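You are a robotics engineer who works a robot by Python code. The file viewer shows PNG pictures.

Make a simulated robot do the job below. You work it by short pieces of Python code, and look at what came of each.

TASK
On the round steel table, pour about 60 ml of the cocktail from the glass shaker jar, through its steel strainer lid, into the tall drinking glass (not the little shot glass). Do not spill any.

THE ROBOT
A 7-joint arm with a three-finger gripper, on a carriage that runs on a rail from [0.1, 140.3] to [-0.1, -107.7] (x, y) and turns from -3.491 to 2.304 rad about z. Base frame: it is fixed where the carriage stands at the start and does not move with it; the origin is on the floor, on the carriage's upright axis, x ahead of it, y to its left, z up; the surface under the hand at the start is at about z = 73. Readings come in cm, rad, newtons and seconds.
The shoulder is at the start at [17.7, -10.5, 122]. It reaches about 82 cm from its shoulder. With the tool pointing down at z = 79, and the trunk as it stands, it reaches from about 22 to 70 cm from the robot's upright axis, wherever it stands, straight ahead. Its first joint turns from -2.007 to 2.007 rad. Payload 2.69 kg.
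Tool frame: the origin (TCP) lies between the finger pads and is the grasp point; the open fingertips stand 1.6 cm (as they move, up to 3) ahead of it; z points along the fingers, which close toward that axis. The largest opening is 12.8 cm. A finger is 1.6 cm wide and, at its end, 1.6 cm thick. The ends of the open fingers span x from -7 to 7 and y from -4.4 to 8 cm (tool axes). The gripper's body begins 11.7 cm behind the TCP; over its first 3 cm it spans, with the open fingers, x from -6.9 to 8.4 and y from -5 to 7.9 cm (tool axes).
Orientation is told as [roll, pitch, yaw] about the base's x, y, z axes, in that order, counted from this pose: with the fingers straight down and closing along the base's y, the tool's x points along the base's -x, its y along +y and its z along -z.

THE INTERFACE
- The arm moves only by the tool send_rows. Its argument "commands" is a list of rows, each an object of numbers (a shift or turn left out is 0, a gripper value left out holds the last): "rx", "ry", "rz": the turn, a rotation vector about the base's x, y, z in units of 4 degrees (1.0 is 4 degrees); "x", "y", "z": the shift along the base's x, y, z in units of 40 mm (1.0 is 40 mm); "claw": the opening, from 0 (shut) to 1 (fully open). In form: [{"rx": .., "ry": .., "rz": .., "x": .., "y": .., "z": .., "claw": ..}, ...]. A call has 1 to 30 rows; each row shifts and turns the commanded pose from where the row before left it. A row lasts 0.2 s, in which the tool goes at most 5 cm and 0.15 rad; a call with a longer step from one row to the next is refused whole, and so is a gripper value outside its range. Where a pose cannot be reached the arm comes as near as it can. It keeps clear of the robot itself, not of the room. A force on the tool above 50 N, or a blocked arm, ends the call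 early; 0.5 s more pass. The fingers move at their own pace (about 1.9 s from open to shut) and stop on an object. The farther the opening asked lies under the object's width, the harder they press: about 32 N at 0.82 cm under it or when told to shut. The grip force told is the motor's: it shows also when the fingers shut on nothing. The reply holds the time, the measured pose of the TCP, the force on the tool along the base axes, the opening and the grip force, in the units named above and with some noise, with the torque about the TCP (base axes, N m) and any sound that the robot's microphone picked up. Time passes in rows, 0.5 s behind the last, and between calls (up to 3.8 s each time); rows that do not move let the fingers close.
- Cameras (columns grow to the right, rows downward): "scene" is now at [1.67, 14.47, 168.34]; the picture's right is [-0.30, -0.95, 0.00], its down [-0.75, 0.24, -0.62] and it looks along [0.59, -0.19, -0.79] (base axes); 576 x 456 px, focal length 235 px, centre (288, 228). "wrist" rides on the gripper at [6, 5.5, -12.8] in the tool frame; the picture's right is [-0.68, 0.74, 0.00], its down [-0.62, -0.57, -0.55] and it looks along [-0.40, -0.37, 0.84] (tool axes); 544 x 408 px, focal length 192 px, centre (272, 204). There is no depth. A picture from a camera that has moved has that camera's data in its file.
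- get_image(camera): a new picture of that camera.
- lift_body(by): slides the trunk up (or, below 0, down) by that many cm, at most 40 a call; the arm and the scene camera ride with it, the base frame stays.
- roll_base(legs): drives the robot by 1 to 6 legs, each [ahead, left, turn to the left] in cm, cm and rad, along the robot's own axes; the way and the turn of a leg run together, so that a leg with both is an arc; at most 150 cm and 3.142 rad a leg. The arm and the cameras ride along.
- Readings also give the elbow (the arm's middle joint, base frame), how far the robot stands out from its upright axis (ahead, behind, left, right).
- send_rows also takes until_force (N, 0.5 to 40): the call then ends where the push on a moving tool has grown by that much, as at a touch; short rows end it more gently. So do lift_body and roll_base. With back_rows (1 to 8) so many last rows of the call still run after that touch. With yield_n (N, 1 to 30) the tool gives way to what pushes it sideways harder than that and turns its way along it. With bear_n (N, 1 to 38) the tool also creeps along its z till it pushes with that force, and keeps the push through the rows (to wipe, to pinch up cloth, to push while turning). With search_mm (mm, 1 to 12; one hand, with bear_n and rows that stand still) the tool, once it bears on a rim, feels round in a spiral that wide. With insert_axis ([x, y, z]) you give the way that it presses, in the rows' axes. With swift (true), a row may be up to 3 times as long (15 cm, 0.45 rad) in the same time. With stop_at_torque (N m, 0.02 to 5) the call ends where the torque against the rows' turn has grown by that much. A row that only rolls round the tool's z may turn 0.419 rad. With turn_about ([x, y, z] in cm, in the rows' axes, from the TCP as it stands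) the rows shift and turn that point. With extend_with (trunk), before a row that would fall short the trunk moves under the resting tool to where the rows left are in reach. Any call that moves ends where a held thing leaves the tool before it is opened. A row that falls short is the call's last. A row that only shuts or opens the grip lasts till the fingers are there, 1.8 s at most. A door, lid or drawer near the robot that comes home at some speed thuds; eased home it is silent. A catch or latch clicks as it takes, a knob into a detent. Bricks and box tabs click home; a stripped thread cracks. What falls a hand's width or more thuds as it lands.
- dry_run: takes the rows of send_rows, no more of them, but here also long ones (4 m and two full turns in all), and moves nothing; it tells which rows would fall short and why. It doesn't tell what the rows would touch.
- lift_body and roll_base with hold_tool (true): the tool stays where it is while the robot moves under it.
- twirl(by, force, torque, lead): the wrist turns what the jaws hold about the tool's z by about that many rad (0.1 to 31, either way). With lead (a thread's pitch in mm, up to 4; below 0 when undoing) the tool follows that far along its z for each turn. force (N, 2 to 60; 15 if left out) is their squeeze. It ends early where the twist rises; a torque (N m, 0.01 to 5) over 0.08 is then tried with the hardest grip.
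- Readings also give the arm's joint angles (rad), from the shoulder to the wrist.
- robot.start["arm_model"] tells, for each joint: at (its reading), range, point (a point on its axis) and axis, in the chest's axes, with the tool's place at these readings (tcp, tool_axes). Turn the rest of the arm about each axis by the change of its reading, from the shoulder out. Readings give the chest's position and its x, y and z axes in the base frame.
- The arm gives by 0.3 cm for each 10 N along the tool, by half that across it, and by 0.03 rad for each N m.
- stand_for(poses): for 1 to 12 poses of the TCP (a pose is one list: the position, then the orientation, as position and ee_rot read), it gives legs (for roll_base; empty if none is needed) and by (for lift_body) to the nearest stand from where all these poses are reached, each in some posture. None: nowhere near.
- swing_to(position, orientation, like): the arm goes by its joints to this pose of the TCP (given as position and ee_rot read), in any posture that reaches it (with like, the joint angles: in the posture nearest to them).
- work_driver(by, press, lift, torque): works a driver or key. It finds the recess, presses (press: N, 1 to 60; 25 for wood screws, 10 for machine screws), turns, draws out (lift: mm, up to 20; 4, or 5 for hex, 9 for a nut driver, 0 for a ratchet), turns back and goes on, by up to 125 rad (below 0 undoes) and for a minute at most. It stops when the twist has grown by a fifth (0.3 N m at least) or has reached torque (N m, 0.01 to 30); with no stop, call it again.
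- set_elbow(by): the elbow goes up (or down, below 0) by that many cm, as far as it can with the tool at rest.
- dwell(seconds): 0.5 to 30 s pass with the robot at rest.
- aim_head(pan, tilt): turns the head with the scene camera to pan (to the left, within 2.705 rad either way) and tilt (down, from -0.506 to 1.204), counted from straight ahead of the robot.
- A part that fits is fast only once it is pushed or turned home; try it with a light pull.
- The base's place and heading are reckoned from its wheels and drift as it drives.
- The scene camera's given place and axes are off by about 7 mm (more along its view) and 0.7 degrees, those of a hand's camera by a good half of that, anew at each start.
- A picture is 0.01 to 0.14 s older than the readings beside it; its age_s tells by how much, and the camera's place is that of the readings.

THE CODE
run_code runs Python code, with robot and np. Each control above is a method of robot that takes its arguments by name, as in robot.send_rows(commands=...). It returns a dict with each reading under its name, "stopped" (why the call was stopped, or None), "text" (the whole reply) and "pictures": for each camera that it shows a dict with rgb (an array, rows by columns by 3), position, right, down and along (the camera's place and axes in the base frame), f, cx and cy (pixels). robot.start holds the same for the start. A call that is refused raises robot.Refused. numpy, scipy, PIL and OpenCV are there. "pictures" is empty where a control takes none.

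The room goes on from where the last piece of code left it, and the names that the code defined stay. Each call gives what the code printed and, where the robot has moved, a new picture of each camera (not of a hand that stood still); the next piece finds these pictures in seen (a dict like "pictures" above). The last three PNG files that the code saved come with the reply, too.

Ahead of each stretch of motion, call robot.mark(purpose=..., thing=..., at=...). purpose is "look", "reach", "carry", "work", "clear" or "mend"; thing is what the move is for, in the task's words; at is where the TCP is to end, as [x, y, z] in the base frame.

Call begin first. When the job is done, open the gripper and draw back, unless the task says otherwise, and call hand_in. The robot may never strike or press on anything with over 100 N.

Request:
begin()

```text
The code runs in /workdir/runs/start0.
time_s: 0.0
position: [35.5, -31.61, 116.42]
ee_rot: [0.0, 0.001, 0.0]
wrist_force: [0.1, -0.8, -0.7]
moment: [0.0, 0.01, 0.02]
finger_gap: 12.77
finger_force: 0.0
joint angles: [0.731, 0.136, 0.07, 1.995, -0.353, 1.267, -1.22]
elbow: [21.17, -14.69, 152.43]
trunk travel left (down, up): [-85.7, 13.3]
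robot x, y, heading: [-0.03, 0.26, -0.003]
stands out: [43.6, 21.9, 161.3, 128.7]
chest position: [0.0, -0.01, 124.04]
chest axes: [[1.0, 0.0, 0.0], [0.0, 1.0, 0.0], [0.0, 0.0, 1.0]]
head pan, tilt: [-0.305, 0.904]
at 0 s; pictures: scene, wrist
```

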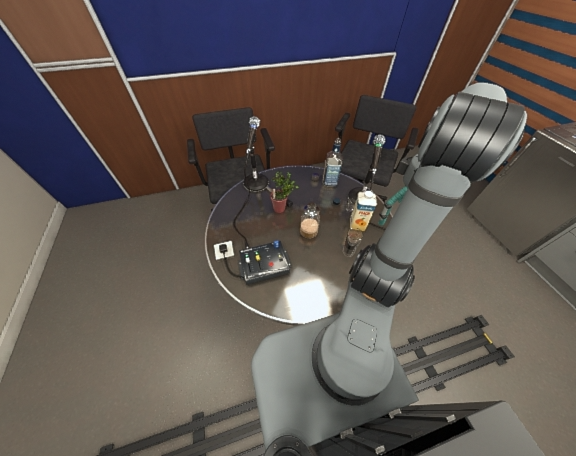

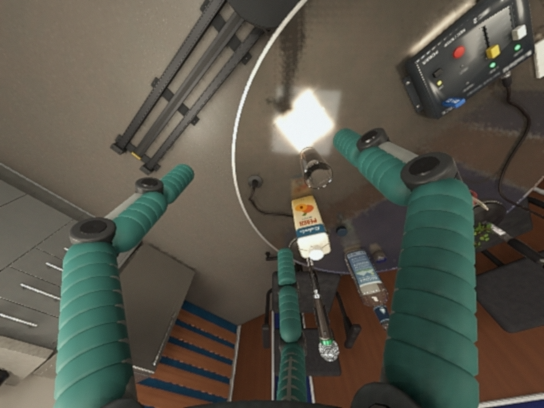

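```python
from PIL import Image
import json
S=robot.start
for k,v in S.items():
    if k not in('pictures','text'): print(k,v)
for c,p in S['pictures'].items():
    print(c,{k:v for k,v in p.items() if k!='rgb'})
def crop(p,box,s,name):
    im=Image.fromarray(p['rgb'] if isinstance(p,dict) else p).crop(box)
    im=im.resize((im.width*s,im.height*s),Image.BICUBIC); im.save(name)
crop(S['pictures']['scene'],(260,130,420,290),6,'a.png')
crop(S['pictures']['wrist'],(240,80,440,370),4,'b.png')
```

```text
stopped None
time_s 0.0
position [35.5, -31.61, 116.42]
ee_rot [0.0, 0.001, 0.0]
wrist_force [0.1, -0.8, -0.7]
moment [0.0, 0.01, 0.02]
finger_gap 12.77
finger_force 0.0
joint angles [0.731, 0.136, 0.07, 1.995, -0.353, 1.267, -1.22]
elbow [21.17, -14.69, 152.43]
trunk travel left (down, up) [-85.7, 13.3]
robot x, y, heading [-0.03, 0.26, -0.003]
stands out [43.6, 21.9, 161.3, 128.7]
chest position [0.0, -0.01, 124.04]
chest axes [[1.0, 0.0, 0.0], [0.0, 1.0, 0.0], [0.0, 0.0, 1.0]]
head pan, tilt [-0.305, 0.904]
arm_model {'at': [0.73129, 0.13596, 0.06894, 1.99543, -0.35238, 1.26798, -1.21964], 'range': [[-1.95477, 1.95477], [-2.35619, 2.35619], [-0.31416, 2.70526], [0.03491, 2.56563], [-2.86234, 2.86234], [-2.86234, 2.86234], [-3.00197, 3.00197]], 'point': [[6.0, 0.0, -10.0], [17.69, -10.49, -2.0], [17.69, -10.49, 0.0], [21.23, -14.67, 28.41], [26.56, -20.94, 27.97], [35.59, -31.59, 20.46], [35.59, -31.59, 13.46]], 'axis': [[0.0, 0.0, -1.0], [0.0, 0.0, -1.0], [0.7626, 0.6469, 0.0], [0.7626, 0.6469, 0.0], [0.5697, -0.6715, -0.4738], [0.8131, 0.2978, -0.5001], [0.0, 0.0, -1.0]], 'slides': [False, False, False, False, False, False, False], 'tcp': [35.59, -31.59, -7.54], 'tool_axes': [[-1.0, 0.0001, 0.0], [0.0001, 1.0, 0.0], [0.0, 0.0, -1.0]]}
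scene {'position': array([  1.67,  14.47, 168.34]), 'right': array([-0.3002, -0.9539,  0.    ]), 'down': array([-0.7493,  0.2358, -0.6189]), 'along': array([ 0.5903, -0.1858, -0.7855]), 'f': 234.6, 'cx': 288.0, 'cy': 228.0, 'age_s': 0.031}
wrist {'position': array([ 29.55, -26.07, 129.32]), 'right': array([ 6.77e-01,  7.36e-01, -6.00e-04]), 'down': array([ 0.6163, -0.5665,  0.5471]), 'along': array([ 0.4023, -0.3707, -0.8371]), 'f': 192.0, 'cx': 272.0, 'cy': 204.0, 'age_s': 0.033}
at 0 s; pictures: a.png, b.png
```

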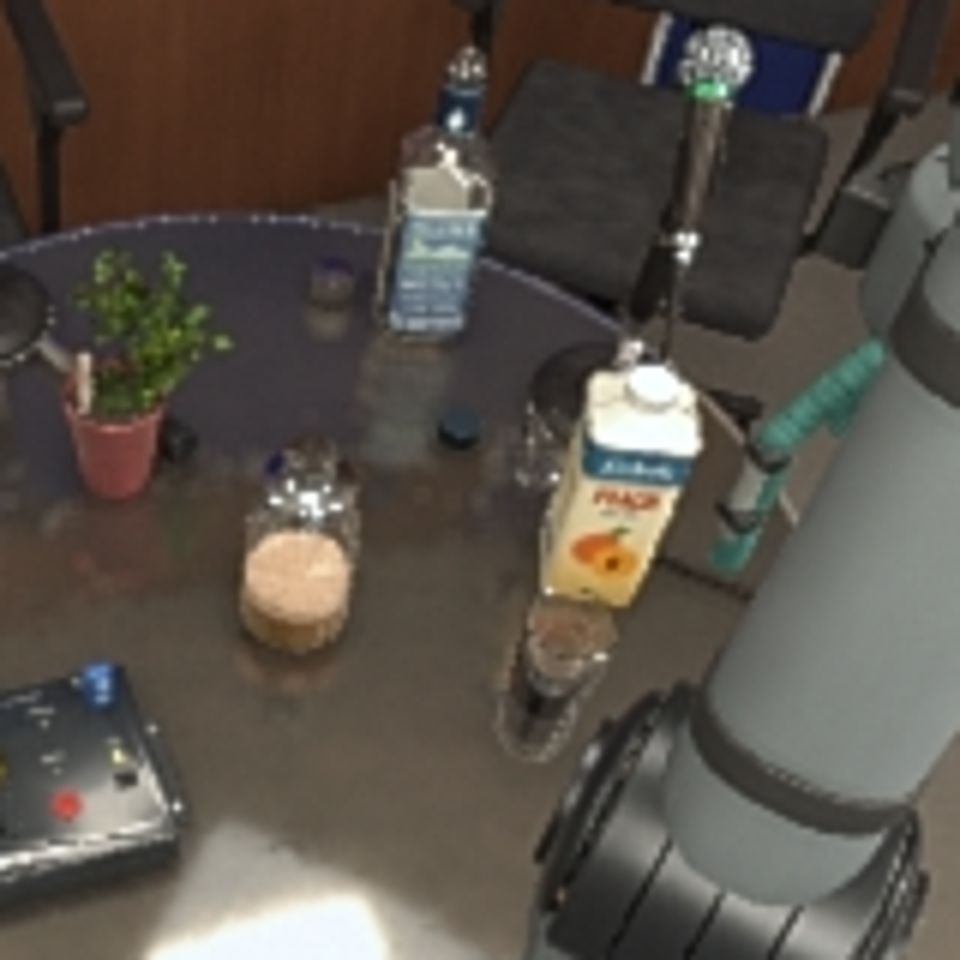

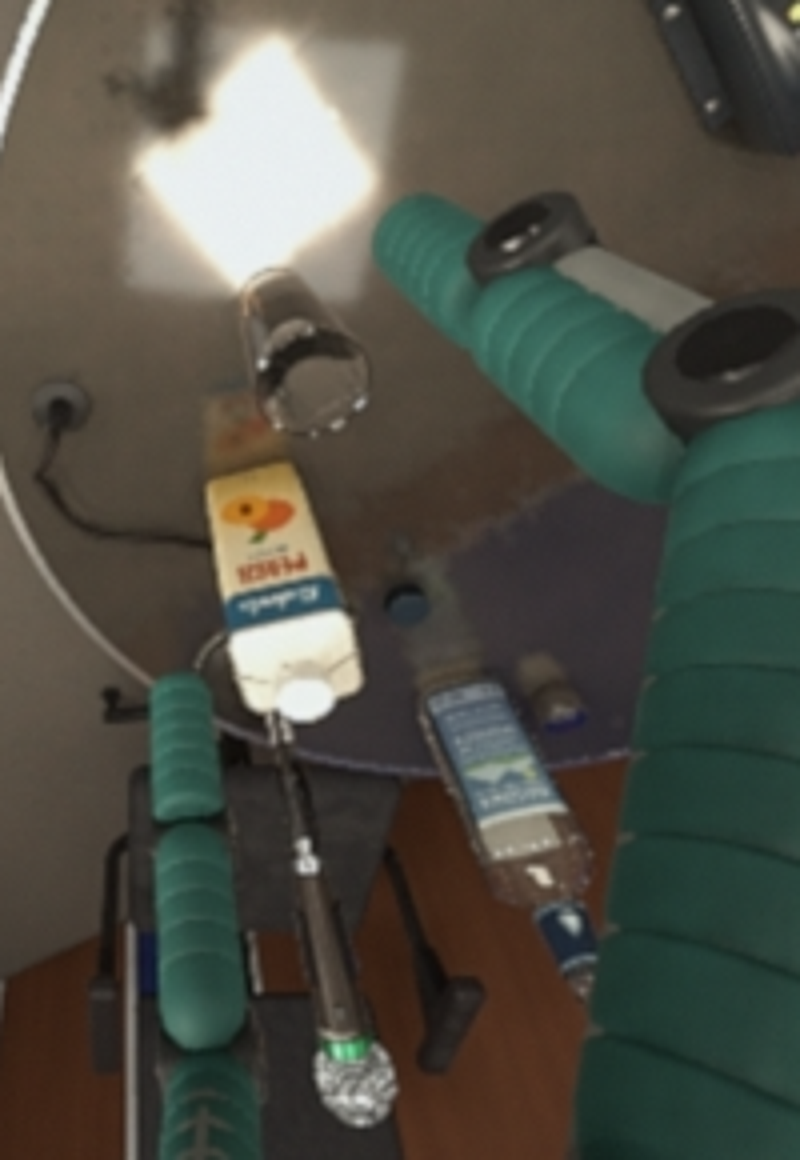

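```python
def grab(cam,n=8):
    ps=[robot.get_image(camera=cam)['pictures'][cam] for _ in range(n)]
    p=dict(ps[0]); p['rgb']=np.mean([q['rgb'].astype(float) for q in ps],0).round().astype(np.uint8)
    return p
def ray(p,u,v):
    d=np.array(p['along'])+np.array(p['right'])*(u-p['cx'])/p['f']+np.array(p['down'])*(v-p['cy'])/p['f']
    return np.array(p['position'],float),d/np.linalg.norm(d)
def atz(p,u,v,z):
    o,d=ray(p,u,v); return o+d*(z-o[2])/d[2]
def proj(p,X):
    d=np.array(X,float)-p['position']; z=d@p['along']
    return np.stack([p['cx']+p['f']*(d@p['right'])/z,p['cy']+p['f']*(d@p['down'])/z],-1)
def tri(*rs):
    A=np.zeros((3,3));b=np.zeros(3)
    for o,d in rs:
        M=np.eye(3)-np.outer(d,d);A+=M;b+=M@o
    X=np.linalg.solve(A,b)
    return X,[float(np.linalg.norm(np.cross(X-o,d))) for o,d in rs]
s0=grab('scene');w0=grab('wrist')
print(robot.get_image(camera='scene')['text'])
crop(s0,(290,190,330,250),16,'a.png')
crop(s0,(335,215,375,270),16,'b.png')
crop(w0,(290,135,345,200),14,'c.png')
for n,(u,v) in dict(shaker=(309,232),glass=(349.5,250),carton=(357,229)).items(): print(n,atz(s0,u,v,73))
print(atz(w0,309,155,73))
```

```text
taken
shaker [ 67.61938747 -17.52751871  73.        ]
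glass [ 51.55154444 -32.2937275   73.        ]
carton [ 62.01060459 -41.82320819  73.        ]
[ 51.19833041 -30.9298305   73.        ]
at 0 s; pictures: a.png, b.png, c.png
```

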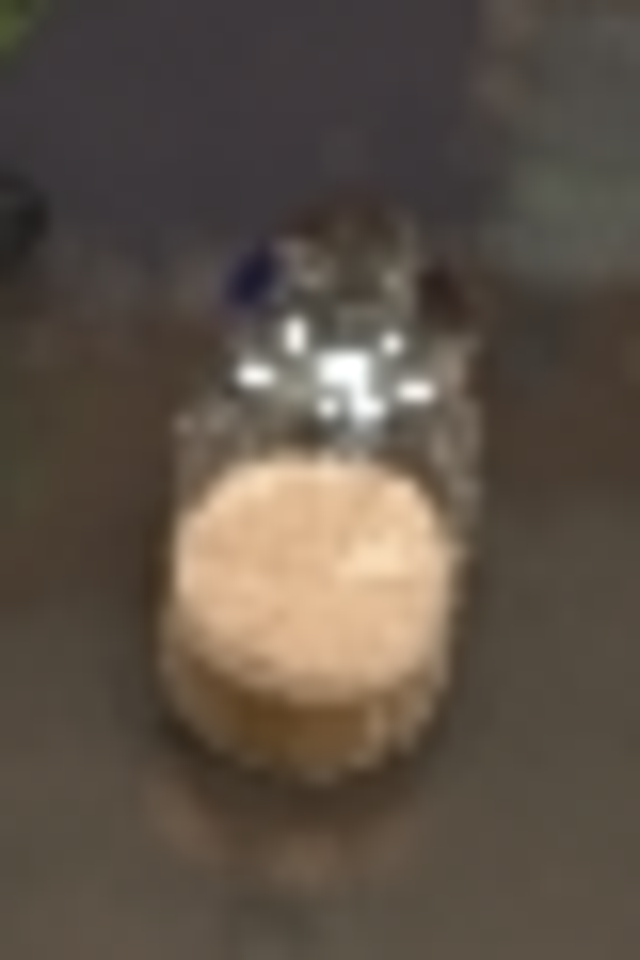

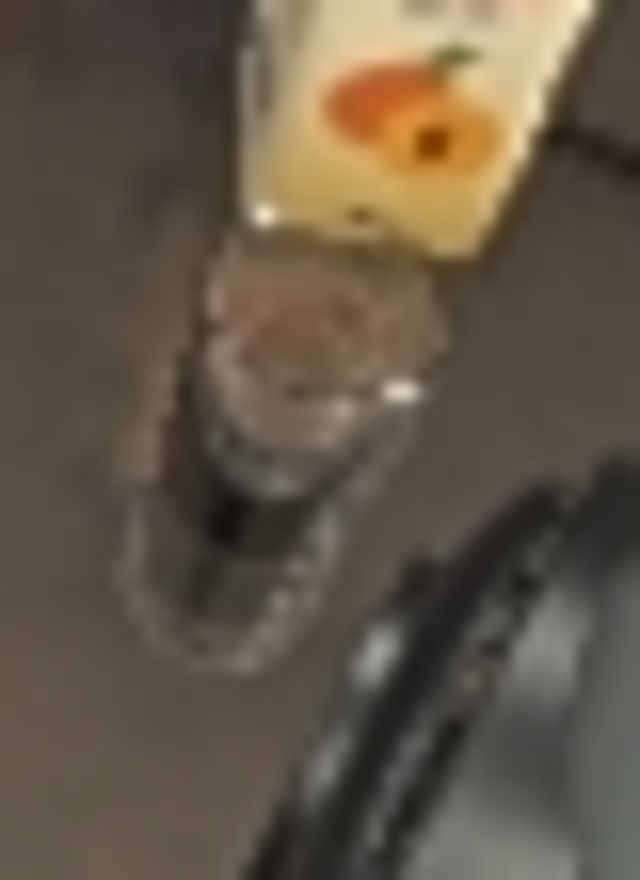

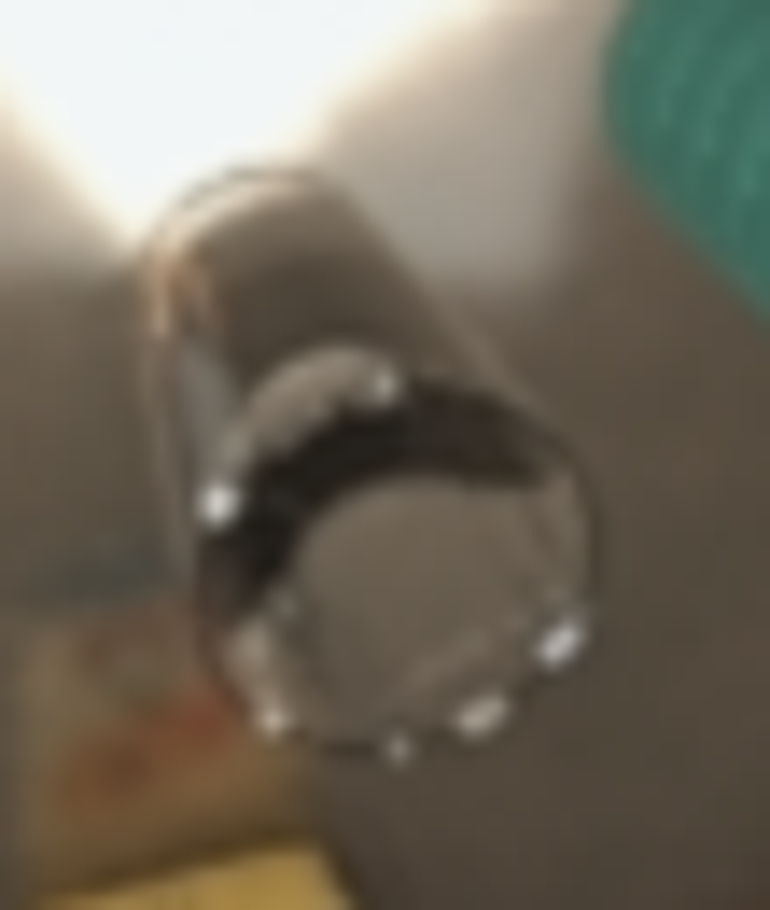

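```python
r=robot.dwell(seconds=2); print(r['text']); print({k:v for k,v in r.items() if k!='text'})
for i in range(5):
    r=robot.dwell(seconds=1); print([ (k,v) for k,v in r.items() if 'force' in k or 'moment' in k or 'time' in k])
print(tri(ray(s0,355.3,235.0),ray(w0,318.4,175.4)))
print(tri(ray(s0,349.4,250.8),ray(w0,308.5,155.5)))
# table rim
pts=[(207,240),(213,210),(240,180),(290,166),(220,283),(250,309),(300,323)]
P=np.array([atz(s0,u,v,73)[:2] for u,v in pts]);print(P)
A=np.c_[2*P,np.ones(len(P))];c=np.linalg.lstsq(A,(P**2).sum(1),rcond=None)[0];print(c[:2],np.sqrt(c[2]+c[0]**2+c[1]**2))
Image.fromarray(w0['rgb']).resize((1088,816),Image.BICUBIC).save('a.png')
Image.fromarray(s0['rgb']).crop((180,90,540,400)).resize((1080,930),Image.BICUBIC).save('b.png')
```

```text
time_s: 2.0
position: [35.5, -31.61, 116.42]
ee_rot: [0.0, 0.001, 0.0]
wrist_force: [-0.1, -0.6, 0.1]
mean force: [0.07, 0.01, 0.2]
moment: [-0.01, 0.01, -0.02]
finger_gap: 12.77
finger_force: 0.1
joint angles: [0.731, 0.136, 0.07, 1.995, -0.353, 1.269, -1.22]
elbow: [21.17, -14.69, 152.43]
trunk travel left (down, up): [-85.7, 13.3]
robot x, y, heading: [-0.03, 0.26, -0.003]
stands out: [43.6, 21.9, 161.3, 128.7]
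chest position: [0.0, -0.01, 124.04]
chest axes: [[1.0, 0.0, 0.0], [0.0, 1.0, 0.0], [0.0, 0.0, 1.0]]
head pan, tilt: [-0.305, 0.904]
{'stopped': None, 'time_s': 2.0, 'position': [35.5, -31.61, 116.42], 'ee_rot': [0.0, 0.001, 0.0], 'wrist_force': [-0.1, -0.6, 0.1], 'mean force': [0.07, 0.01, 0.2], 'moment': [-0.01, 0.01, -0.02], 'finger_gap': 12.77, 'finger_force': 0.1, 'joint angles': [0.731, 0.136, 0.07, 1.995, -0.353, 1.269, -1.22], 'elbow': [21.17, -14.69, 152.43], 'trunk travel left (down, up)': [-85.7, 13.3], 'robot x, y, heading': [-0.03, 0.26, -0.003], 'stands out': [43.6, 21.9, 161.3, 128.7], 'chest position': [0.0, -0.01, 124.04], 'chest axes': [[1.0, 0.0, 0.0], [0.0, 1.0, 0.0], [0.0, 0.0, 1.0]], 'head pan, tilt': [-0.305, 0.904], 'pictures': {}}
[('time_s', 3.0), ('wrist_force', [0.0, -0.8, 0.0]), ('mean force', [-0.16, -0.38, 0.05]), ('moment', [-0.01, -0.01, 0.0]), ('finger_force', 0.0)]
[('time_s', 4.0), ('wrist_force', [-0.4, -0.2, 0.0]), ('mean force', [-0.13, -0.27, 0.04]), ('moment', [0.0, -0.02, -0.01]), ('finger_force', 0.0)]
[('time_s', 5.0), ('wrist_force', [-0.6, -0.6, 0.3]), ('mean force', [0.03, -0.08, 0.12]), ('moment', [0.0, -0.01, -0.02]), ('finger_force', 0.0)]
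[('time_s', 6.0), ('wrist_force', [0.0, 1.1, 0.3]), ('mean force', [0.47, -0.11, 0.14]), ('moment', [0.01, 0.03, -0.01]), ('finger_force', 0.1)]
[('time_s', 7.0), ('wrist_force', [-0.3, -0.6, 0.4]), ('mean force', [0.24, 0.38, 0.02]), ('moment', [-0.01, 0.01, -0.01]), ('finger_force', 0.1)]
(array([ 50.63392649, -31.05792156,  87.4975375 ]), [0.44888180625950186, 0.4488818062594954])
(array([ 50.24033927, -30.98977888,  75.10307418]), [0.1678161209729222, 0.16781612097294688])
[[ 78.1632605   32.62580399]
 [ 97.75266237  27.52579825]
 [118.15974892   8.84482583]
 [122.12406406 -24.81178023]
 [ 53.06401828  29.42511533]
 [ 37.94930197  19.25280532]
 [ 26.65423558   1.66989023]]
[ 73.5382951  -16.18845709] 49.99094382298775
at 7 s; pictures: scene, wrist, a.png, b.png
```

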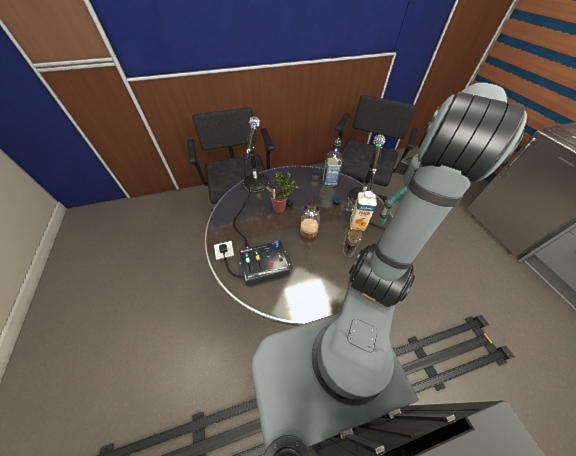

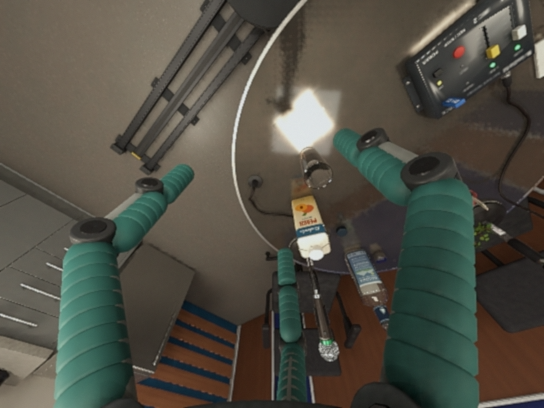

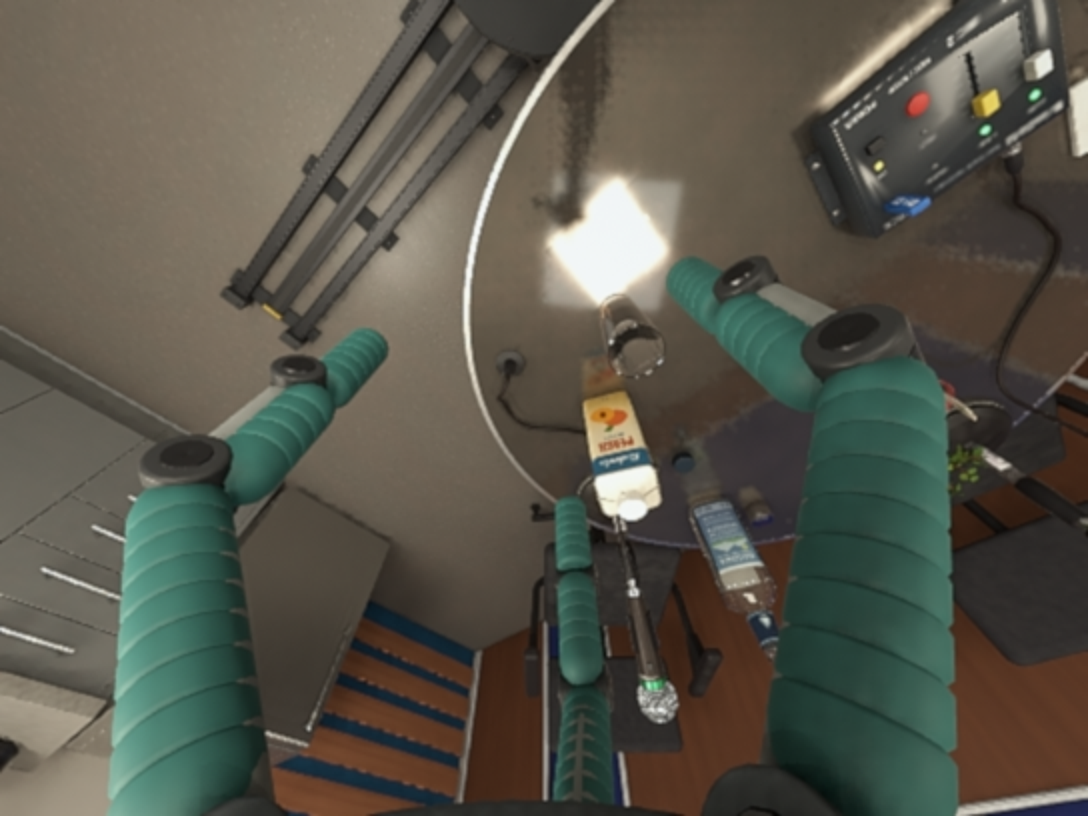

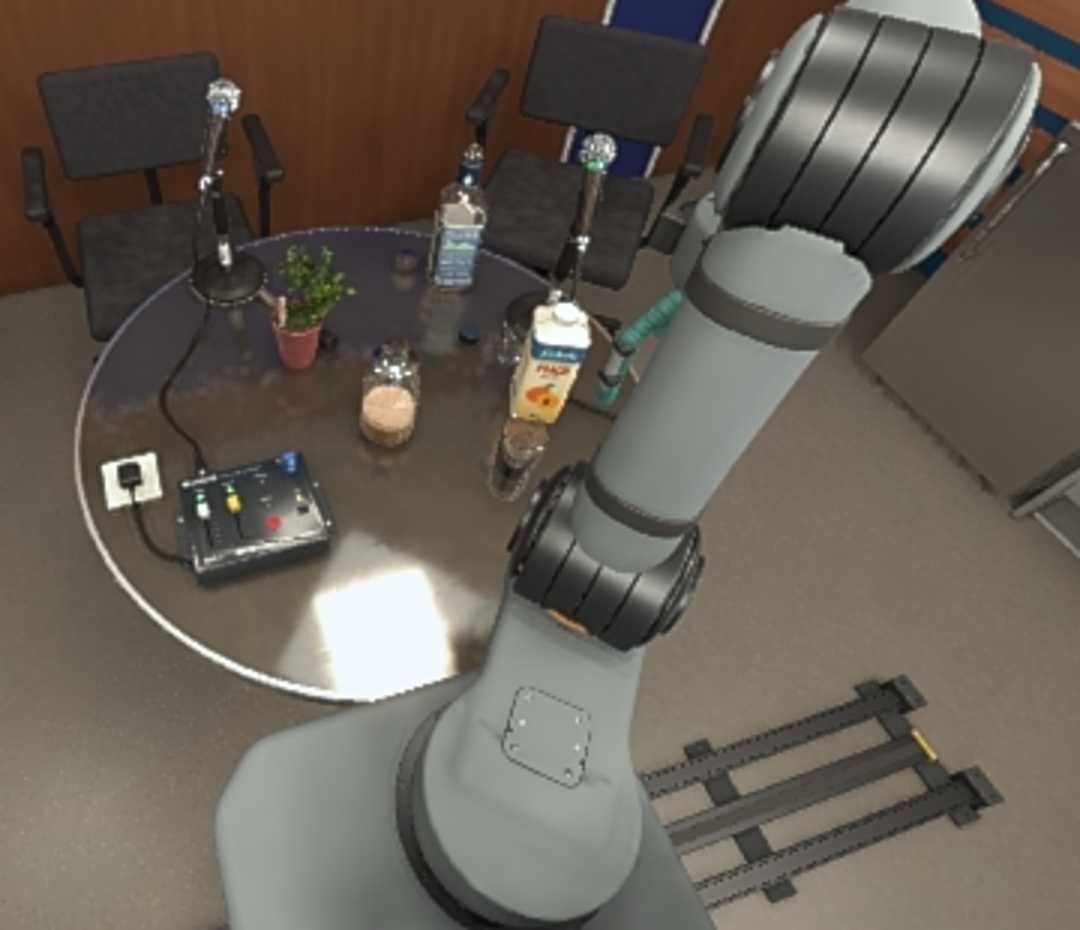

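```python
from scipy.spatial.transform import Rotation as Rot
R0=np.diag([-1.,1,-1])
def Rof(e): return Rot.from_euler('xyz',e).as_matrix()@R0
def eof(R): return Rot.from_matrix(R@R0.T).as_euler('xyz')
Rt=Rof(S['ee_rot']); pt=np.array(S['position'])
def toolray(p,u,v,Rt,pt):
    o,d=ray(p,u,v); return Rt.T@(o-pt),Rt.T@d
print('cam in tool',Rt.T@(w0['position']-pt),Rt.T@w0['right'],Rt.T@w0['down'],Rt.T@w0['along'])
CAM=dict(position=np.array([6,5.5,-12.8]),right=Rt.T@w0['right'],down=Rt.T@w0['down'],along=Rt.T@w0['along'],f=192.,cx=272.,cy=204.)
for nm,ang,pts in [('thumb',90,[(688,272),(715,310),(765,340),(815,372),(870,440),(868,600),(865,780)]),('left',-30,[(372,343),(340,385),(290,435),(245,475),(180,530),(185,650),(190,780)])]:
    n=np.array([-np.sin(np.radians(ang)),np.cos(np.radians(ang)),0]);e=np.array([np.cos(np.radians(ang)),np.sin(np.radians(ang)),0])
    for u,v in pts:
        o,d=ray(CAM,u/2,v/2); X=o-d*(o@n)/(d@n); print(nm,round(X@e,2),round(X[2],2), 'dist',round((X-o)@CAM['along'],1))
from PIL import ImageDraw
def circ(c,r,z,n=72):
    t=np.linspace(0,2*np.pi,n); return np.c_[c[0]+r*np.cos(t),c[1]+r*np.sin(t),np.full(n,z)]
def overlay(p,box,s,curves,name,gamma=1.0):
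    a=(255*(p['rgb']/255.)**gamma).astype(np.uint8)
    im=Image.fromarray(a).crop(box); im=im.resize((im.width*s,im.height*s),Image.BICUBIC); D=ImageDraw.Draw(im)
    for C,col in curves:
        uv=(proj(p,C)-np.array(box[:2]))*s
        D.line([tuple(x) for x in uv],fill=col,width=1)
    im.save(name)
c=(67.7,-17.5)
overlay(s0,(290,190,330,250),16,[(circ(c,4.3,73),'red'),(circ(c,4.1,77.6),'red'),(circ(c,4.4,83),'cyan'),(circ(c,3.5,87),'lime'),(circ(c,1.8,90),'yellow')],'a.png',0.7)
```

```text
cam in tool [  5.96289702   5.54       -12.89404355] [-6.77000261e-01  7.36000000e-01 -7.70001872e-05] [-0.61575259 -0.5665     -0.54771603] [-0.4031369  -0.3707      0.83669728]
thumb 6.95 1.29 dist 13.7
thumb 6.61 -2.1 dist 11.0
thumb 6.84 -4.61 dist 8.8
thumb 6.97 -6.33 dist 7.3
thumb 6.71 -8.19 dist 5.8
thumb 5.35 -10.17 dist 4.7
thumb 4.33 -11.63 dist 3.8
left 7.0 1.04 dist 14.9
left 6.83 -2.15 dist 12.3
left 6.94 -4.82 dist 10.0
left 7.09 -6.37 dist 8.7
left 7.29 -7.94 dist 7.3
left 5.84 -9.88 dist 5.9
left 4.79 -11.29 dist 4.9
at 7 s; pictures: a.png
```

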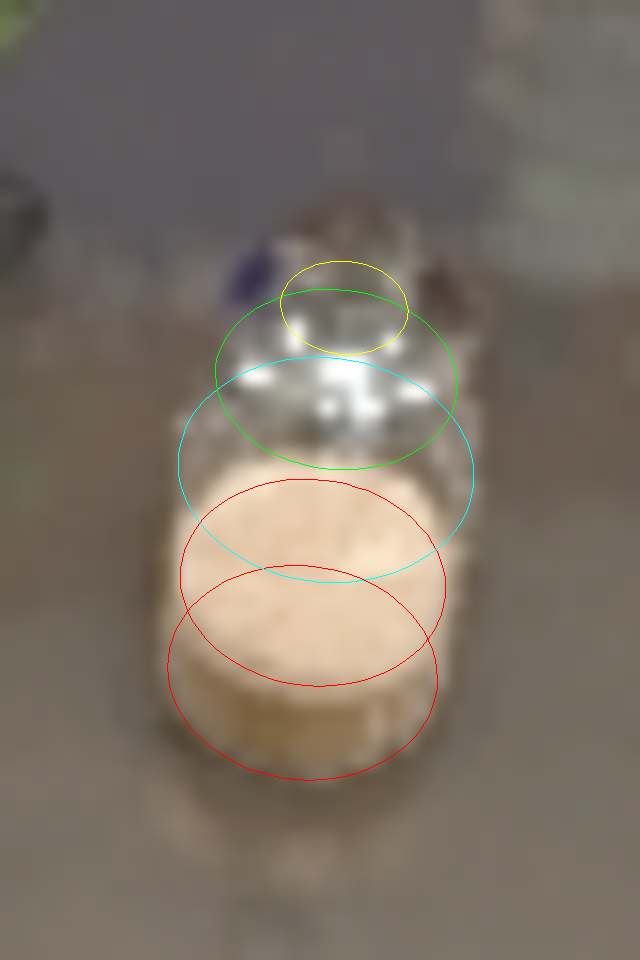

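```python
AM=S['arm_model']
def fk(q,chest=np.array([0,0,124.04])):
    R=np.eye(3);t=np.zeros(3);pts=[]
    for i in range(7):
        p=np.array(AM['point'][i]);a=np.array(AM['axis'][i]);a=a/np.linalg.norm(a)
        pts.append(R@p+t+chest)
        Ri=Rot.from_rotvec(a*(q[i]-AM['at'][i])).as_matrix()
        t=t+R@(p-Ri@p);R=R@Ri
    return R@np.array(AM['tcp'])+t+chest,R@np.array(AM['tool_axes']).T,np.array(pts)
print(fk(S['joint angles']))
def side(az,roll,pitch=0):
    # tool z at azimuth az (deg), pitched down by pitch; roll clockwise (seen from behind) from tool-y-up
    az,roll,pitch=np.radians([az,roll,pitch])
    z=np.array([np.cos(az)*np.cos(pitch),np.sin(az)*np.cos(pitch),-np.sin(pitch)])
    x=np.array([-np.sin(az),np.cos(az),0]);y=np.cross(z,x)
    return np.c_[x,y,z]@Rot.from_rotvec([0,0,roll]).as_matrix()
def rows_between(p0,Ra,p1,Rb,n,ease=True,claw=None):
    s=np.linspace(0,1,n+1)
    if ease: s=0.5-0.5*np.cos(np.pi*s)
    rv=Rot.from_matrix(Rb@Ra.T).as_rotvec();out=[]
    for ds in np.diff(s):
        d=(np.array(p1)-np.array(p0))*ds/4;w=np.degrees(rv*ds)/4
        r=dict(x=float(d[0]),y=float(d[1]),z=float(d[2]),rx=float(w[0]),ry=float(w[1]),rz=float(w[2]))
        if claw is not None:r['claw']=claw
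        out.append(r)
    return out
def rows_path(poses,claw=None):
    out=[]
    for (pa,Ra),(pb,Rb) in zip(poses[:-1],poses[1:]): out+=rows_between(pa,Ra,pb,Rb,1,False,claw)
    return out
for n,(u,v,z) in dict(mix1=(283,243,79),mix2=(291,270,77),mix3=(246,279,77),mix4=(240,251,79),plant=(279,209,73),shot=(349,208,73),c1=(350.5,228,73),c2=(364.5,231,73)).items(): print(n,atz(s0,u,v,z))
print('carton cap',tri(ray(s0,368.6,194.3),ray(w0,316.3,254.5)))
print('mic',tri(ray(s0,379.5,140),ray(w0,329,350.5)))
print('mixer blue',tri(ray(s0,276.5,244),ray(w0,455,102)),'red',tri(ray(s0,271,264.2),ray(w0,459,52)))
P0=(np.array(S['position']),Rof(S['ee_rot']))
path=[P0,(np.array([50,-13,92.]),side(-15,-15,15)),(np.array([67.6,-17,85.]),side(-15,-15)),(np.array([64,-20,95.]),side(-30,0)),(np.array([56,-26.5,93.]),side(-50,85))]
r=robot.dry_run(commands=rows_path(path));print(r['text'])
```

```text
(array([ 35.59968024, -31.62002122, 116.48021076]), array([[-9.99999026e-01, -1.29453983e-03, -5.31372999e-04],
       [-1.29418386e-03,  9.99998943e-01, -6.69700729e-04],
       [ 5.32239392e-04, -6.69012383e-04, -9.99999635e-01]]), array([[  6.        ,   0.        , 114.04      ],
       [ 17.69304161, -10.48660946, 122.04      ],
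       [ 17.69304161, -10.48660946, 124.04      ],
       [ 21.253571  , -14.68868206, 152.4441778 ],
       [ 26.58495791, -20.95713678, 151.99899341],
       [ 35.61455868, -31.6012696 , 144.48020053],
       [ 35.61083907, -31.6059575 , 137.48020308]]))
mix1 [61.09369269 -1.81477293 79.        ]
mix2 [47.76445505 -1.40553881 77.        ]
mix3 [49.43786172 18.0674153  77.        ]
mix4 [62.72328894 17.90021531 79.        ]
plant [87.56198987 -7.35008487 73.        ]
shot [ 76.63194527 -44.59332087  73.        ]
c1 [ 63.61046743 -38.92639218  73.        ]
c2 [ 59.68850432 -44.87177035  73.        ]
carton cap (array([ 63.81200114, -42.67746387,  95.97541315]), [0.29563616576717155, 0.2956361657671987])
mic (array([ 83.39774138, -55.46924326, 108.32522404]), [0.10359530154432331, 0.10359530154432173])
mixer blue (array([60.75562143,  1.3770645 , 80.23513243]), [0.10384263211362608, 0.10384263211361654]) red (array([52.82135322,  6.21028181, 77.66132998]), [0.048367683278737014, 0.04836768327873803])
every row is in reach
at 7 s; pictures: scene, wrist
```

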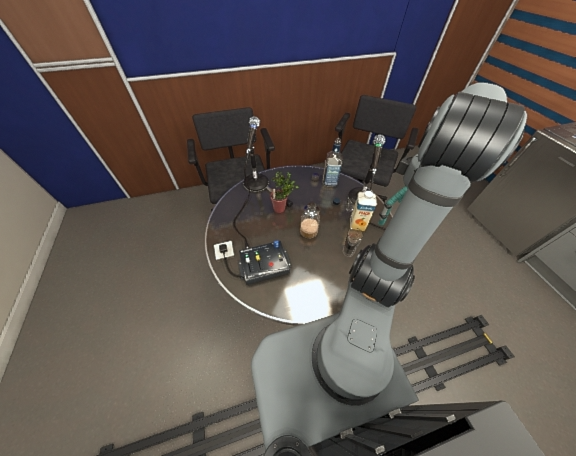

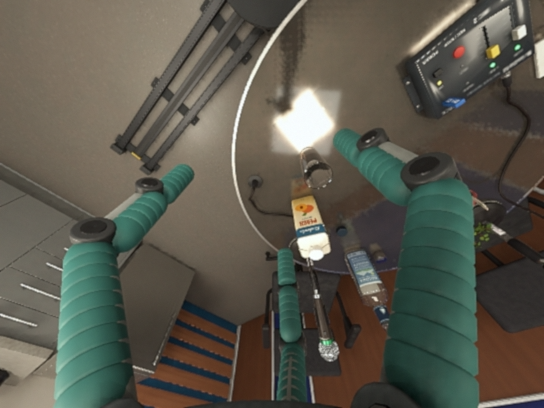

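```python
RG=np.array(AM['range'])
def jac(q,chest):
    p,R,_=fk(q,chest);J=np.zeros((6,7))
    for i in range(7):
        qq=q.copy();qq[i]+=1e-4;p2,R2,_=fk(qq,chest)
        J[:3,i]=(p2-p)/1e-4/30;J[3:,i]=Rot.from_matrix(R2@R.T).as_rotvec()/1e-4
    return p,R,J
def ik(q,p1,R1,chest,it=12,k=0.02):
    q=q.copy();mid=RG.mean(1);half=(RG[:,1]-RG[:,0])/2
    for _ in range(it):
        p,R,J=jac(q,chest);e=np.r_[(p1-p)/30,Rot.from_matrix(R1@R.T).as_rotvec()]
        Jp=J.T@np.linalg.inv(J@J.T+1e-3*np.eye(6))
        g=-k*((q-mid)/half)**3
        q=np.clip(q+Jp@e+(np.eye(7)-Jp@J)@g,RG[:,0],RG[:,1])
    p,R,_=fk(q,chest)
    return q,np.linalg.norm(p-p1),np.degrees(Rot.from_matrix(R1@R.T).magnitude())
def interp(a,b,s):
    return a[0]+(b[0]-a[0])*s,Rot.from_rotvec(Rot.from_matrix(b[1]@a[1].T).as_rotvec()*s).as_matrix()@a[1]
def sim(q,path,chest,n=12,verbose=False):
    q=np.array(q,float)
    for a,b in zip(path[:-1],path[1:]):
        mx=0;me=0
        for s in np.linspace(0,1,n+1)[1:]:
            q2,e1,e2=ik(q,*interp(a,b,s),chest,it=6);mx=max(mx,np.abs(q2-q).max());me=max(me,e1,e2);q=q2
            if verbose:print('   ',np.round(q,2))
        pts=fk(q,chest)[2]
        print(np.round(q,2),'maxstep %.2f err %.2f'%(mx,me),'sh',pts[2].round(0),'el',pts[3].round(0),'wr',pts[5].round(0))
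    return q
for dz in (0,-10,-20):
    print('dz',dz)
    path=[(P0[0]+[0,0,dz],P0[1]),(np.array([54,-15,97.]),side(-15,-15,25)),(np.array([59,-15,86.]),side(-15,-15,5)),(np.array([67.6,-17,85.]),side(-15,-15)),(np.array([64,-20,95.]),side(-30,0)),(np.array([56,-26.5,93.]),side(-50,85))]
    sim(S['joint angles'],path,np.array([0,0,124.04+dz]))
```

```text
dz 0
[-0.61  1.63  1.2   2.42  1.9   1.81 -2.73] maxstep 0.43 err 8.03 sh [ 19.   9. 124.] el [ 33. -15. 131.] wr [ 29.  -8. 109.]
[-0.82  1.72  1.88  1.48  1.82  2.04 -2.65] maxstep 0.09 err 0.00 sh [ 17.  11. 124.] el [ 33.  -9. 112.] wr [32. -8. 88.]
[-0.65  1.36  2.04  1.03  2.11  1.82 -2.38] maxstep 0.04 err 0.00 sh [ 19.   9. 124.] el [ 37.  -6. 108.] wr [ 41. -10.  85.]
[-0.92  1.57  1.64  1.56  2.35  2.   -2.24] maxstep 0.04 err 0.00 sh [ 16.  13. 124.] el [ 38.  -5. 118.] wr [40. -6. 95.]
[-0.66  1.31  1.72  1.71  2.5   2.36 -0.9 ] maxstep 0.13 err 0.00 sh [ 18.  10. 124.] el [ 41.  -7. 116.] wr [38. -5. 93.]
dz -10
[-0.68  1.7   0.76  2.56  1.99  1.51 -2.4 ] maxstep 0.40 err 11.55 sh [ 18.  10. 114.] el [ 30.  -9. 132.] wr [ 29.  -8. 109.]
[-1.02  1.89  1.52  1.82  1.86  2.02 -2.62] maxstep 0.07 err 0.00 sh [ 14.  13. 114.] el [ 33.  -9. 112.] wr [32. -8. 88.]
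[-0.84  1.57  1.65  1.47  2.07  1.89 -2.43] maxstep 0.03 err 0.00 sh [ 16.  12. 114.] el [ 38.  -7. 108.] wr [ 41. -10.  85.]
[-0.95  1.6   1.3   1.9   2.36  1.98 -2.23] maxstep 0.04 err 0.00 sh [ 15.  13. 114.] el [ 38.  -5. 118.] wr [40. -6. 95.]
[-0.72  1.37  1.37  2.07  2.48  2.37 -0.91] maxstep 0.13 err 0.00 sh [ 18.  10. 114.] el [ 41.  -7. 116.] wr [38. -5. 93.]
dz -20
[-0.56  1.58  0.26  2.57  1.97  1.14 -1.95] maxstep 0.39 err 14.86 sh [ 19.   8. 104.] el [ 25.  -1. 131.] wr [ 30. -10. 110.]
[-1.08  1.94  1.17  2.09  1.92  1.93 -2.52] maxstep 0.12 err 1.00 sh [ 13.  14. 104.] el [ 32.  -7. 112.] wr [32. -8. 88.]
[-0.91  1.64  1.31  1.78  2.09  1.85 -2.4 ] maxstep 0.03 err 0.00 sh [ 16.  12. 104.] el [ 37.  -7. 108.] wr [ 41. -10.  85.]
[-0.91  1.56  0.94  2.13  2.44  1.82 -2.13] maxstep 0.04 err 0.00 sh [ 16.  12. 104.] el [ 36.  -3. 118.] wr [40. -6. 95.]
[-0.74  1.39  1.    2.31  2.61  2.15 -0.8 ] maxstep 0.14 err 0.00 sh [ 18.  11. 104.] el [ 38.  -5. 117.] wr [38. -5. 93.]
at 7 s; pictures: none, as the robot has not moved
```

```python
def camat(p,R,rgb=None):
    return dict(position=p+R@CAM['position'],right=R@CAM['right'],down=R@CAM['down'],along=R@CAM['along'],f=192.,cx=272.,cy=204.,rgb=w0['rgb'] if rgb is None else rgb)
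JC=(67.7,-17.5);GC=(50.8,-31.1)
def objs(): return [(circ(JC,4.65,z),'red') for z in (73,77,85)]+[(circ(JC,3.6,88),'red'),(circ(JC,1.8,92.5),'red')]+[(circ(GC,3.0,73),'yellow'),(circ(GC,3.3,87.5),'yellow')]
L1=(np.array([53,-14.5,96.]),side(-15,-15,20))
L2=(np.array([59,-15,86.]),side(-15,-15,3))
overlay(camat(*L1),(0,0,544,408),1,objs(),'a.png');overlay(camat(*L2),(0,0,544,408),1,objs(),'b.png')
ch=np.array([0,0,124.04])
qL,e1,e2=ik(np.array([-0.75,1.65,1.4,2.1,1.9,1.85,-2.65]),*L1,ch,it=40,k=0.01);print(qL,e1,e2)
q0=np.array(S['joint angles'])
def handpts():
    P=[]
    for a in (90,-30,210):
        for z in (1.6,-3,-7.5): P.append([8*np.cos(np.radians(a)),8*np.sin(np.radians(a)),z])
    P+=[[8,7.5,-12.8],[0,-5,-12],[-6,0,-12],[0,0,-28]]
    return np.array(P)
HP=handpts()
for s in np.linspace(0,1,11):
    p,R,pts=fk(q0+(qL-q0)*s,ch);H=p+HP@R.T
    print(round(s,1),p.round(1),R[:,2].round(2),'low',H[H[:,2].argmin()].round(1),'wr',pts[5].round(0),'el',pts[3].round(0))
print(robot.dry_run(commands=rows_path([P0,L1,L2]))['text'])
```

```text
[-0.84747771  1.89674782  1.30048035  2.25491666  1.82800268  1.84583739
 -2.70593889] 0.00047466243184879115 0.0008119511450956925
0.0 [ 35.6 -31.6 116.5] [-0. -0. -1.] low [ 35.6 -23.6 114.9] wr [ 36. -32. 144.] el [ 21. -15. 152.]
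0.1 [ 39.4 -23.9 113.5] [ 0.05  0.27 -0.96] low [ 32.6 -27.2 110.5] wr [ 38. -32. 140.] el [ 25. -15. 152.]
0.2 [ 43.6 -16.7 112.2] [ 0.14  0.5  -0.85] low [ 36.9 -18.7 108.1] wr [ 40. -31. 136.] el [ 28. -16. 150.]
0.3 [ 48.  -10.8 112.2] [ 0.27  0.66 -0.7 ] low [ 41.6 -11.3 107.1] wr [ 40. -29. 132.] el [ 30. -16. 149.]
0.4 [ 52.4  -6.8 112.7] [ 0.42  0.74 -0.52] low [ 46.8  -5.4 107.1] wr [ 41. -28. 127.] el [ 32. -16. 146.]
0.5 [ 56.5  -4.9 113. ] [ 0.59  0.72 -0.36] low [ 51.8  -1.8 107.2] wr [ 40. -25. 123.] el [ 34. -16. 144.]
0.6 [ 59.7  -5.  112.4] [ 0.75  0.62 -0.24] low [ 56.2  -0.4 106.6] wr [ 39. -22. 119.] el [ 34. -16. 141.]
0.7 [ 61.4  -6.6 110.4] [ 0.88  0.44 -0.17] low [ 59.3  -1.1 104.8] wr [ 37. -19. 115.] el [ 34. -15. 138.]
0.8 [ 61.   -9.3 106.9] [ 0.96  0.22 -0.17] low [ 60.3  -3.3 101.4] wr [ 34. -15. 112.] el [ 34. -15. 135.]
0.9 [ 58.3 -12.1 101.9] [ 0.97 -0.02 -0.23] low [58.7 -6.2 96.3] wr [ 31. -12. 108.] el [ 32. -14. 132.]
1.0 [ 53.  -14.5  96. ] [ 0.91 -0.24 -0.34] low [54.  -8.9 90.1] wr [ 28.  -8. 106.] el [ 31. -13. 128.]
every row is in reach
at 7 s; pictures: scene, wrist, a.png, b.png
```

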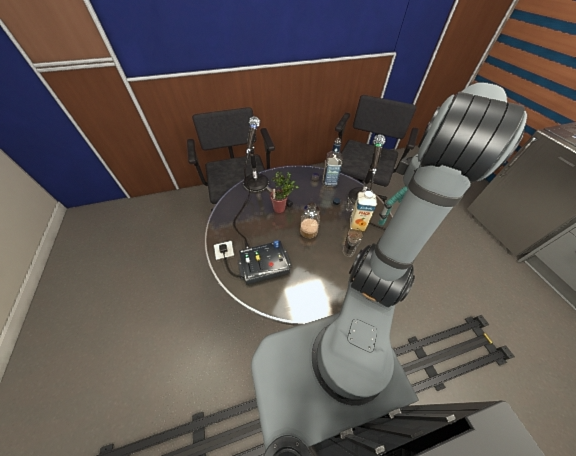

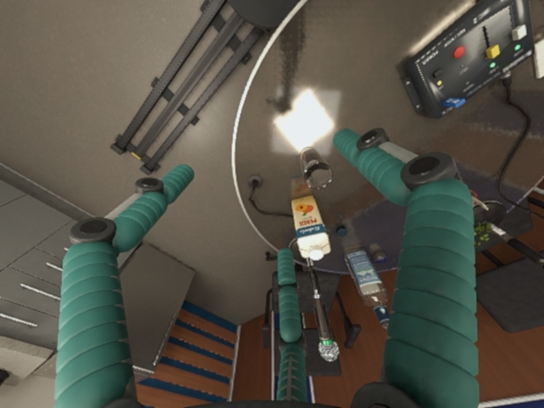

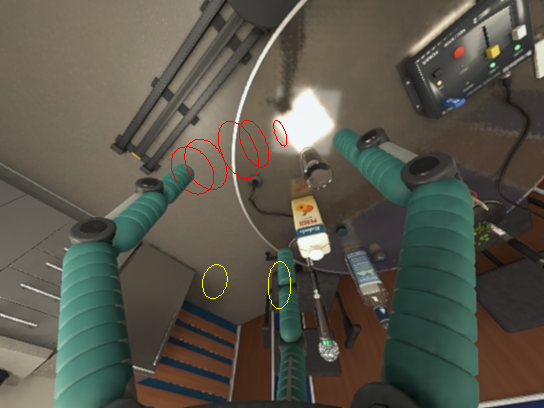

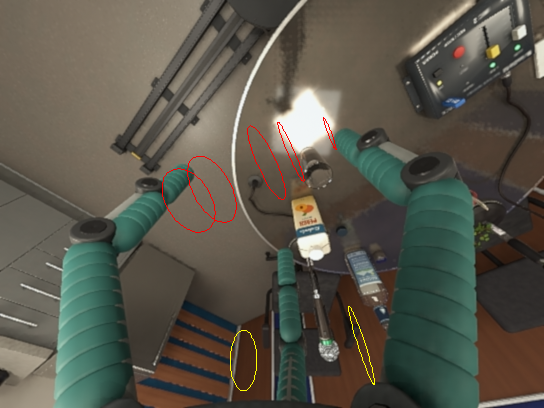

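```python
def ease(n,a=0.25):
    t=(np.arange(n)+0.5)/n; v=np.minimum(1,np.minimum(t,1-t)/a); v=np.sin(v*np.pi/2)
    return np.r_[0,np.cumsum(v)/v.sum()]
def bez(pts,s):
    pts=[np.array(p,float) for p in pts]
    while len(pts)>1: pts=[a+(b-a)*s for a,b in zip(pts[:-1],pts[1:])]
    return pts[0]
def curve(A,B,ctrl,n,a=0.25):
    return [(bez([A[0]]+list(ctrl)+[B[0]],s),interp(A,B,s)[1]) for s in ease(n,a)]
L1=(np.array([55,-14.5,97.]),side(-15,-15,10))
poses=curve(P0,L1,[(54,-20,111)],20)
rows=rows_path(poses)
print(max(np.hypot(np.hypot(r['x'],r['y']),r['z'])*4 for r in rows),max(np.radians(4)*np.linalg.norm([r['rx'],r['ry'],r['rz']]) for r in rows))
q=q0.copy()
for p,R in poses[1:]:
    q,e1,e2=ik(q,p,R,ch,it=8);H=p+HP@R.T
    print(q.round(2),round(e1,2),p.round(0),'wr',(p-28*R[:,2]).round(0),'low',H[H[:,2].argmin()].round(0))
print(robot.dry_run(commands=rows)['text'])
overlay(camat(*L1),(0,0,544,408),1,objs(),'a.png')
```

```text
2.418997069609228 0.12184860072226247
[ 0.73  0.14  0.07  2.   -0.33  1.26 -1.21] 0.0 [ 36. -31. 116.] wr [ 36. -32. 144.] low [ 29. -35. 115.]
[ 0.72  0.15  0.07  2.02 -0.28  1.23 -1.2 ] 0.0 [ 37. -31. 116.] wr [ 35. -32. 144.] low [ 30. -34. 114.]
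[ 0.71  0.17  0.07  2.04 -0.18  1.18 -1.17] 0.0 [ 38. -30. 115.] wr [ 35. -31. 143.] low [ 31. -33. 113.]
[ 0.7   0.18  0.08  2.09 -0.05  1.1  -1.15] 0.0 [ 40. -29. 115.] wr [ 35. -31. 142.] low [ 33. -31. 112.]
[ 0.69  0.21  0.08  2.16  0.11  1.   -1.15] 0.0 [ 42. -27. 114.] wr [ 35. -30. 141.] low [ 35. -29. 110.]
[ 0.68  0.22  0.08  2.24  0.31  0.9  -1.19] 0.0 [ 44. -26. 113.] wr [ 34. -30. 139.] low [ 37. -27. 109.]
[ 0.67  0.24  0.1   2.33  0.55  0.8  -1.29] 0.0 [ 45. -25. 112.] wr [ 33. -29. 137.] low [ 39. -25. 107.]
[ 0.66  0.26  0.13  2.43  0.84  0.73 -1.47] 0.0 [ 47. -24. 111.] wr [ 32. -28. 135.] low [ 41. -23. 106.]
[ 0.62  0.31  0.18  2.52  1.18  0.71 -1.76] 0.0 [ 48. -23. 110.] wr [ 32. -27. 132.] low [ 43. -21. 104.]
[ 0.53  0.45  0.26  2.57  1.45  0.79 -2.08] 1.82 [ 50. -22. 109.] wr [ 31. -25. 129.] low [ 45. -20. 103.]
[ 0.38  0.69  0.38  2.57  1.59  0.94 -2.34] 3.74 [ 51. -21. 108.] wr [ 30. -23. 126.] low [ 47. -18. 101.]
[ 0.17  0.99  0.54  2.57  1.61  1.09 -2.53] 2.93 [ 52. -20. 106.] wr [ 30. -22. 123.] low [ 48. -16. 100.]
[-0.02  1.24  0.71  2.57  1.62  1.25 -2.65] 0.92 [ 53. -19. 105.] wr [ 29. -20. 120.] low [ 50. -15.  98.]
[-0.17  1.4   0.86  2.55  1.63  1.41 -2.76] 0.0 [ 53. -18. 104.] wr [ 29. -17. 117.] low [ 52. -14.  97.]
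[-0.31  1.53  1.02  2.49  1.62  1.59 -2.84] 0.0 [ 54. -17. 102.] wr [ 28. -15. 113.] low [ 53. -12.  95.]
[-0.46  1.64  1.16  2.41  1.61  1.76 -2.89] 0.0 [ 54. -16. 101.] wr [ 28. -13. 110.] low [ 54. -11.  94.]
[-0.59  1.72  1.28  2.32  1.61  1.92 -2.91] 0.0 [ 55. -15.  99.] wr [ 28. -11. 107.] low [ 56. -10.  93.]
[-0.7   1.78  1.37  2.24  1.62  2.04 -2.9 ] 0.0 [ 55. -15.  98.] wr [ 28.  -9. 104.] low [ 56. -10.  92.]
[-0.78  1.82  1.42  2.17  1.64  2.11 -2.88] 0.0 [ 55. -15.  97.] wr [ 28.  -8. 102.] low [57. -9. 91.]
[-0.83  1.84  1.43  2.14  1.66  2.13 -2.86] 0.0 [ 55. -14.  97.] wr [ 28.  -7. 102.] low [57. -9. 91.]
every row is in reach
at 7 s; pictures: scene, wrist, a.png
```

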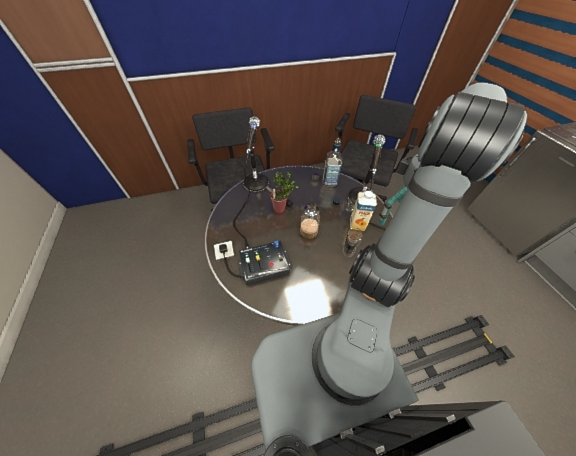

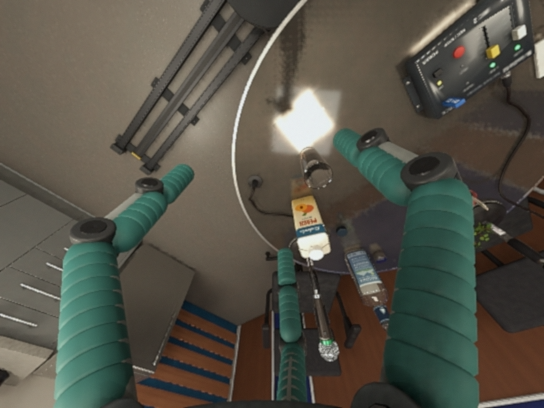

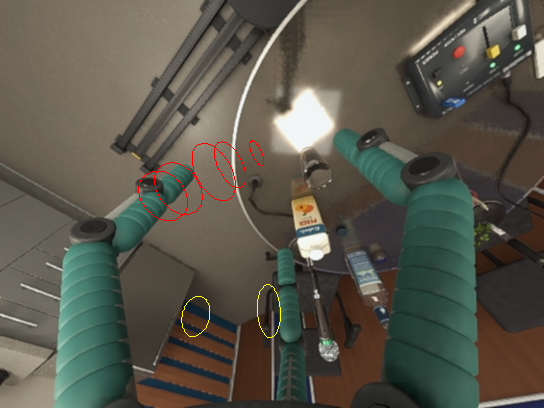

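```python
L1=(np.array([56,-14.5,96.]),side(-15,-15,13))
poses=curve(P0,L1,[(60,-23,110)],20)
rows=rows_path(poses)
d=robot.dry_run(commands=rows)['text'];print(d)
if 'every row' in d:
    robot.mark(purpose='reach',thing='glass shaker jar',at=L1[0].tolist())
    r=robot.send_rows(commands=rows);print(r['text'])
    CMD=L1
    w1=grab('wrist');s1=grab('scene')
    Image.fromarray(w1['rgb']).resize((1088,816),Image.BICUBIC).save('a.png')
```

```text
every row is in reach
time_s: 11.6
position: [56.0, -14.51, 96.18]
ee_rot: [1.338, -0.256, -1.773]
wrist_force: [0.0, 0.8, -0.7]
moment: [0.0, -0.09, 0.01]
finger_gap: 12.77
finger_force: 0.1
joint angles: [-0.595, 1.583, 1.374, 2.33, 1.637, 2.21, -2.986]
elbow: [34.82, -15.21, 124.15]
joints allow a turn about the tool's z of: [6.283, -0.698]
trunk travel left (down, up): [-85.7, 13.3]
robot x, y, heading: [-0.03, 0.26, -0.003]
stands out: [59.9, 21.9, 161.3, 128.7]
chest position: [0.02, -0.0, 121.8]
chest axes: [[1.0, 0.0, 0.0], [0.0, 1.0, 0.0001], [0.0, -0.0001, 1.0]]
head pan, tilt: [-0.305, 0.904]
at 12 s; pictures: scene, wrist, a.png
```

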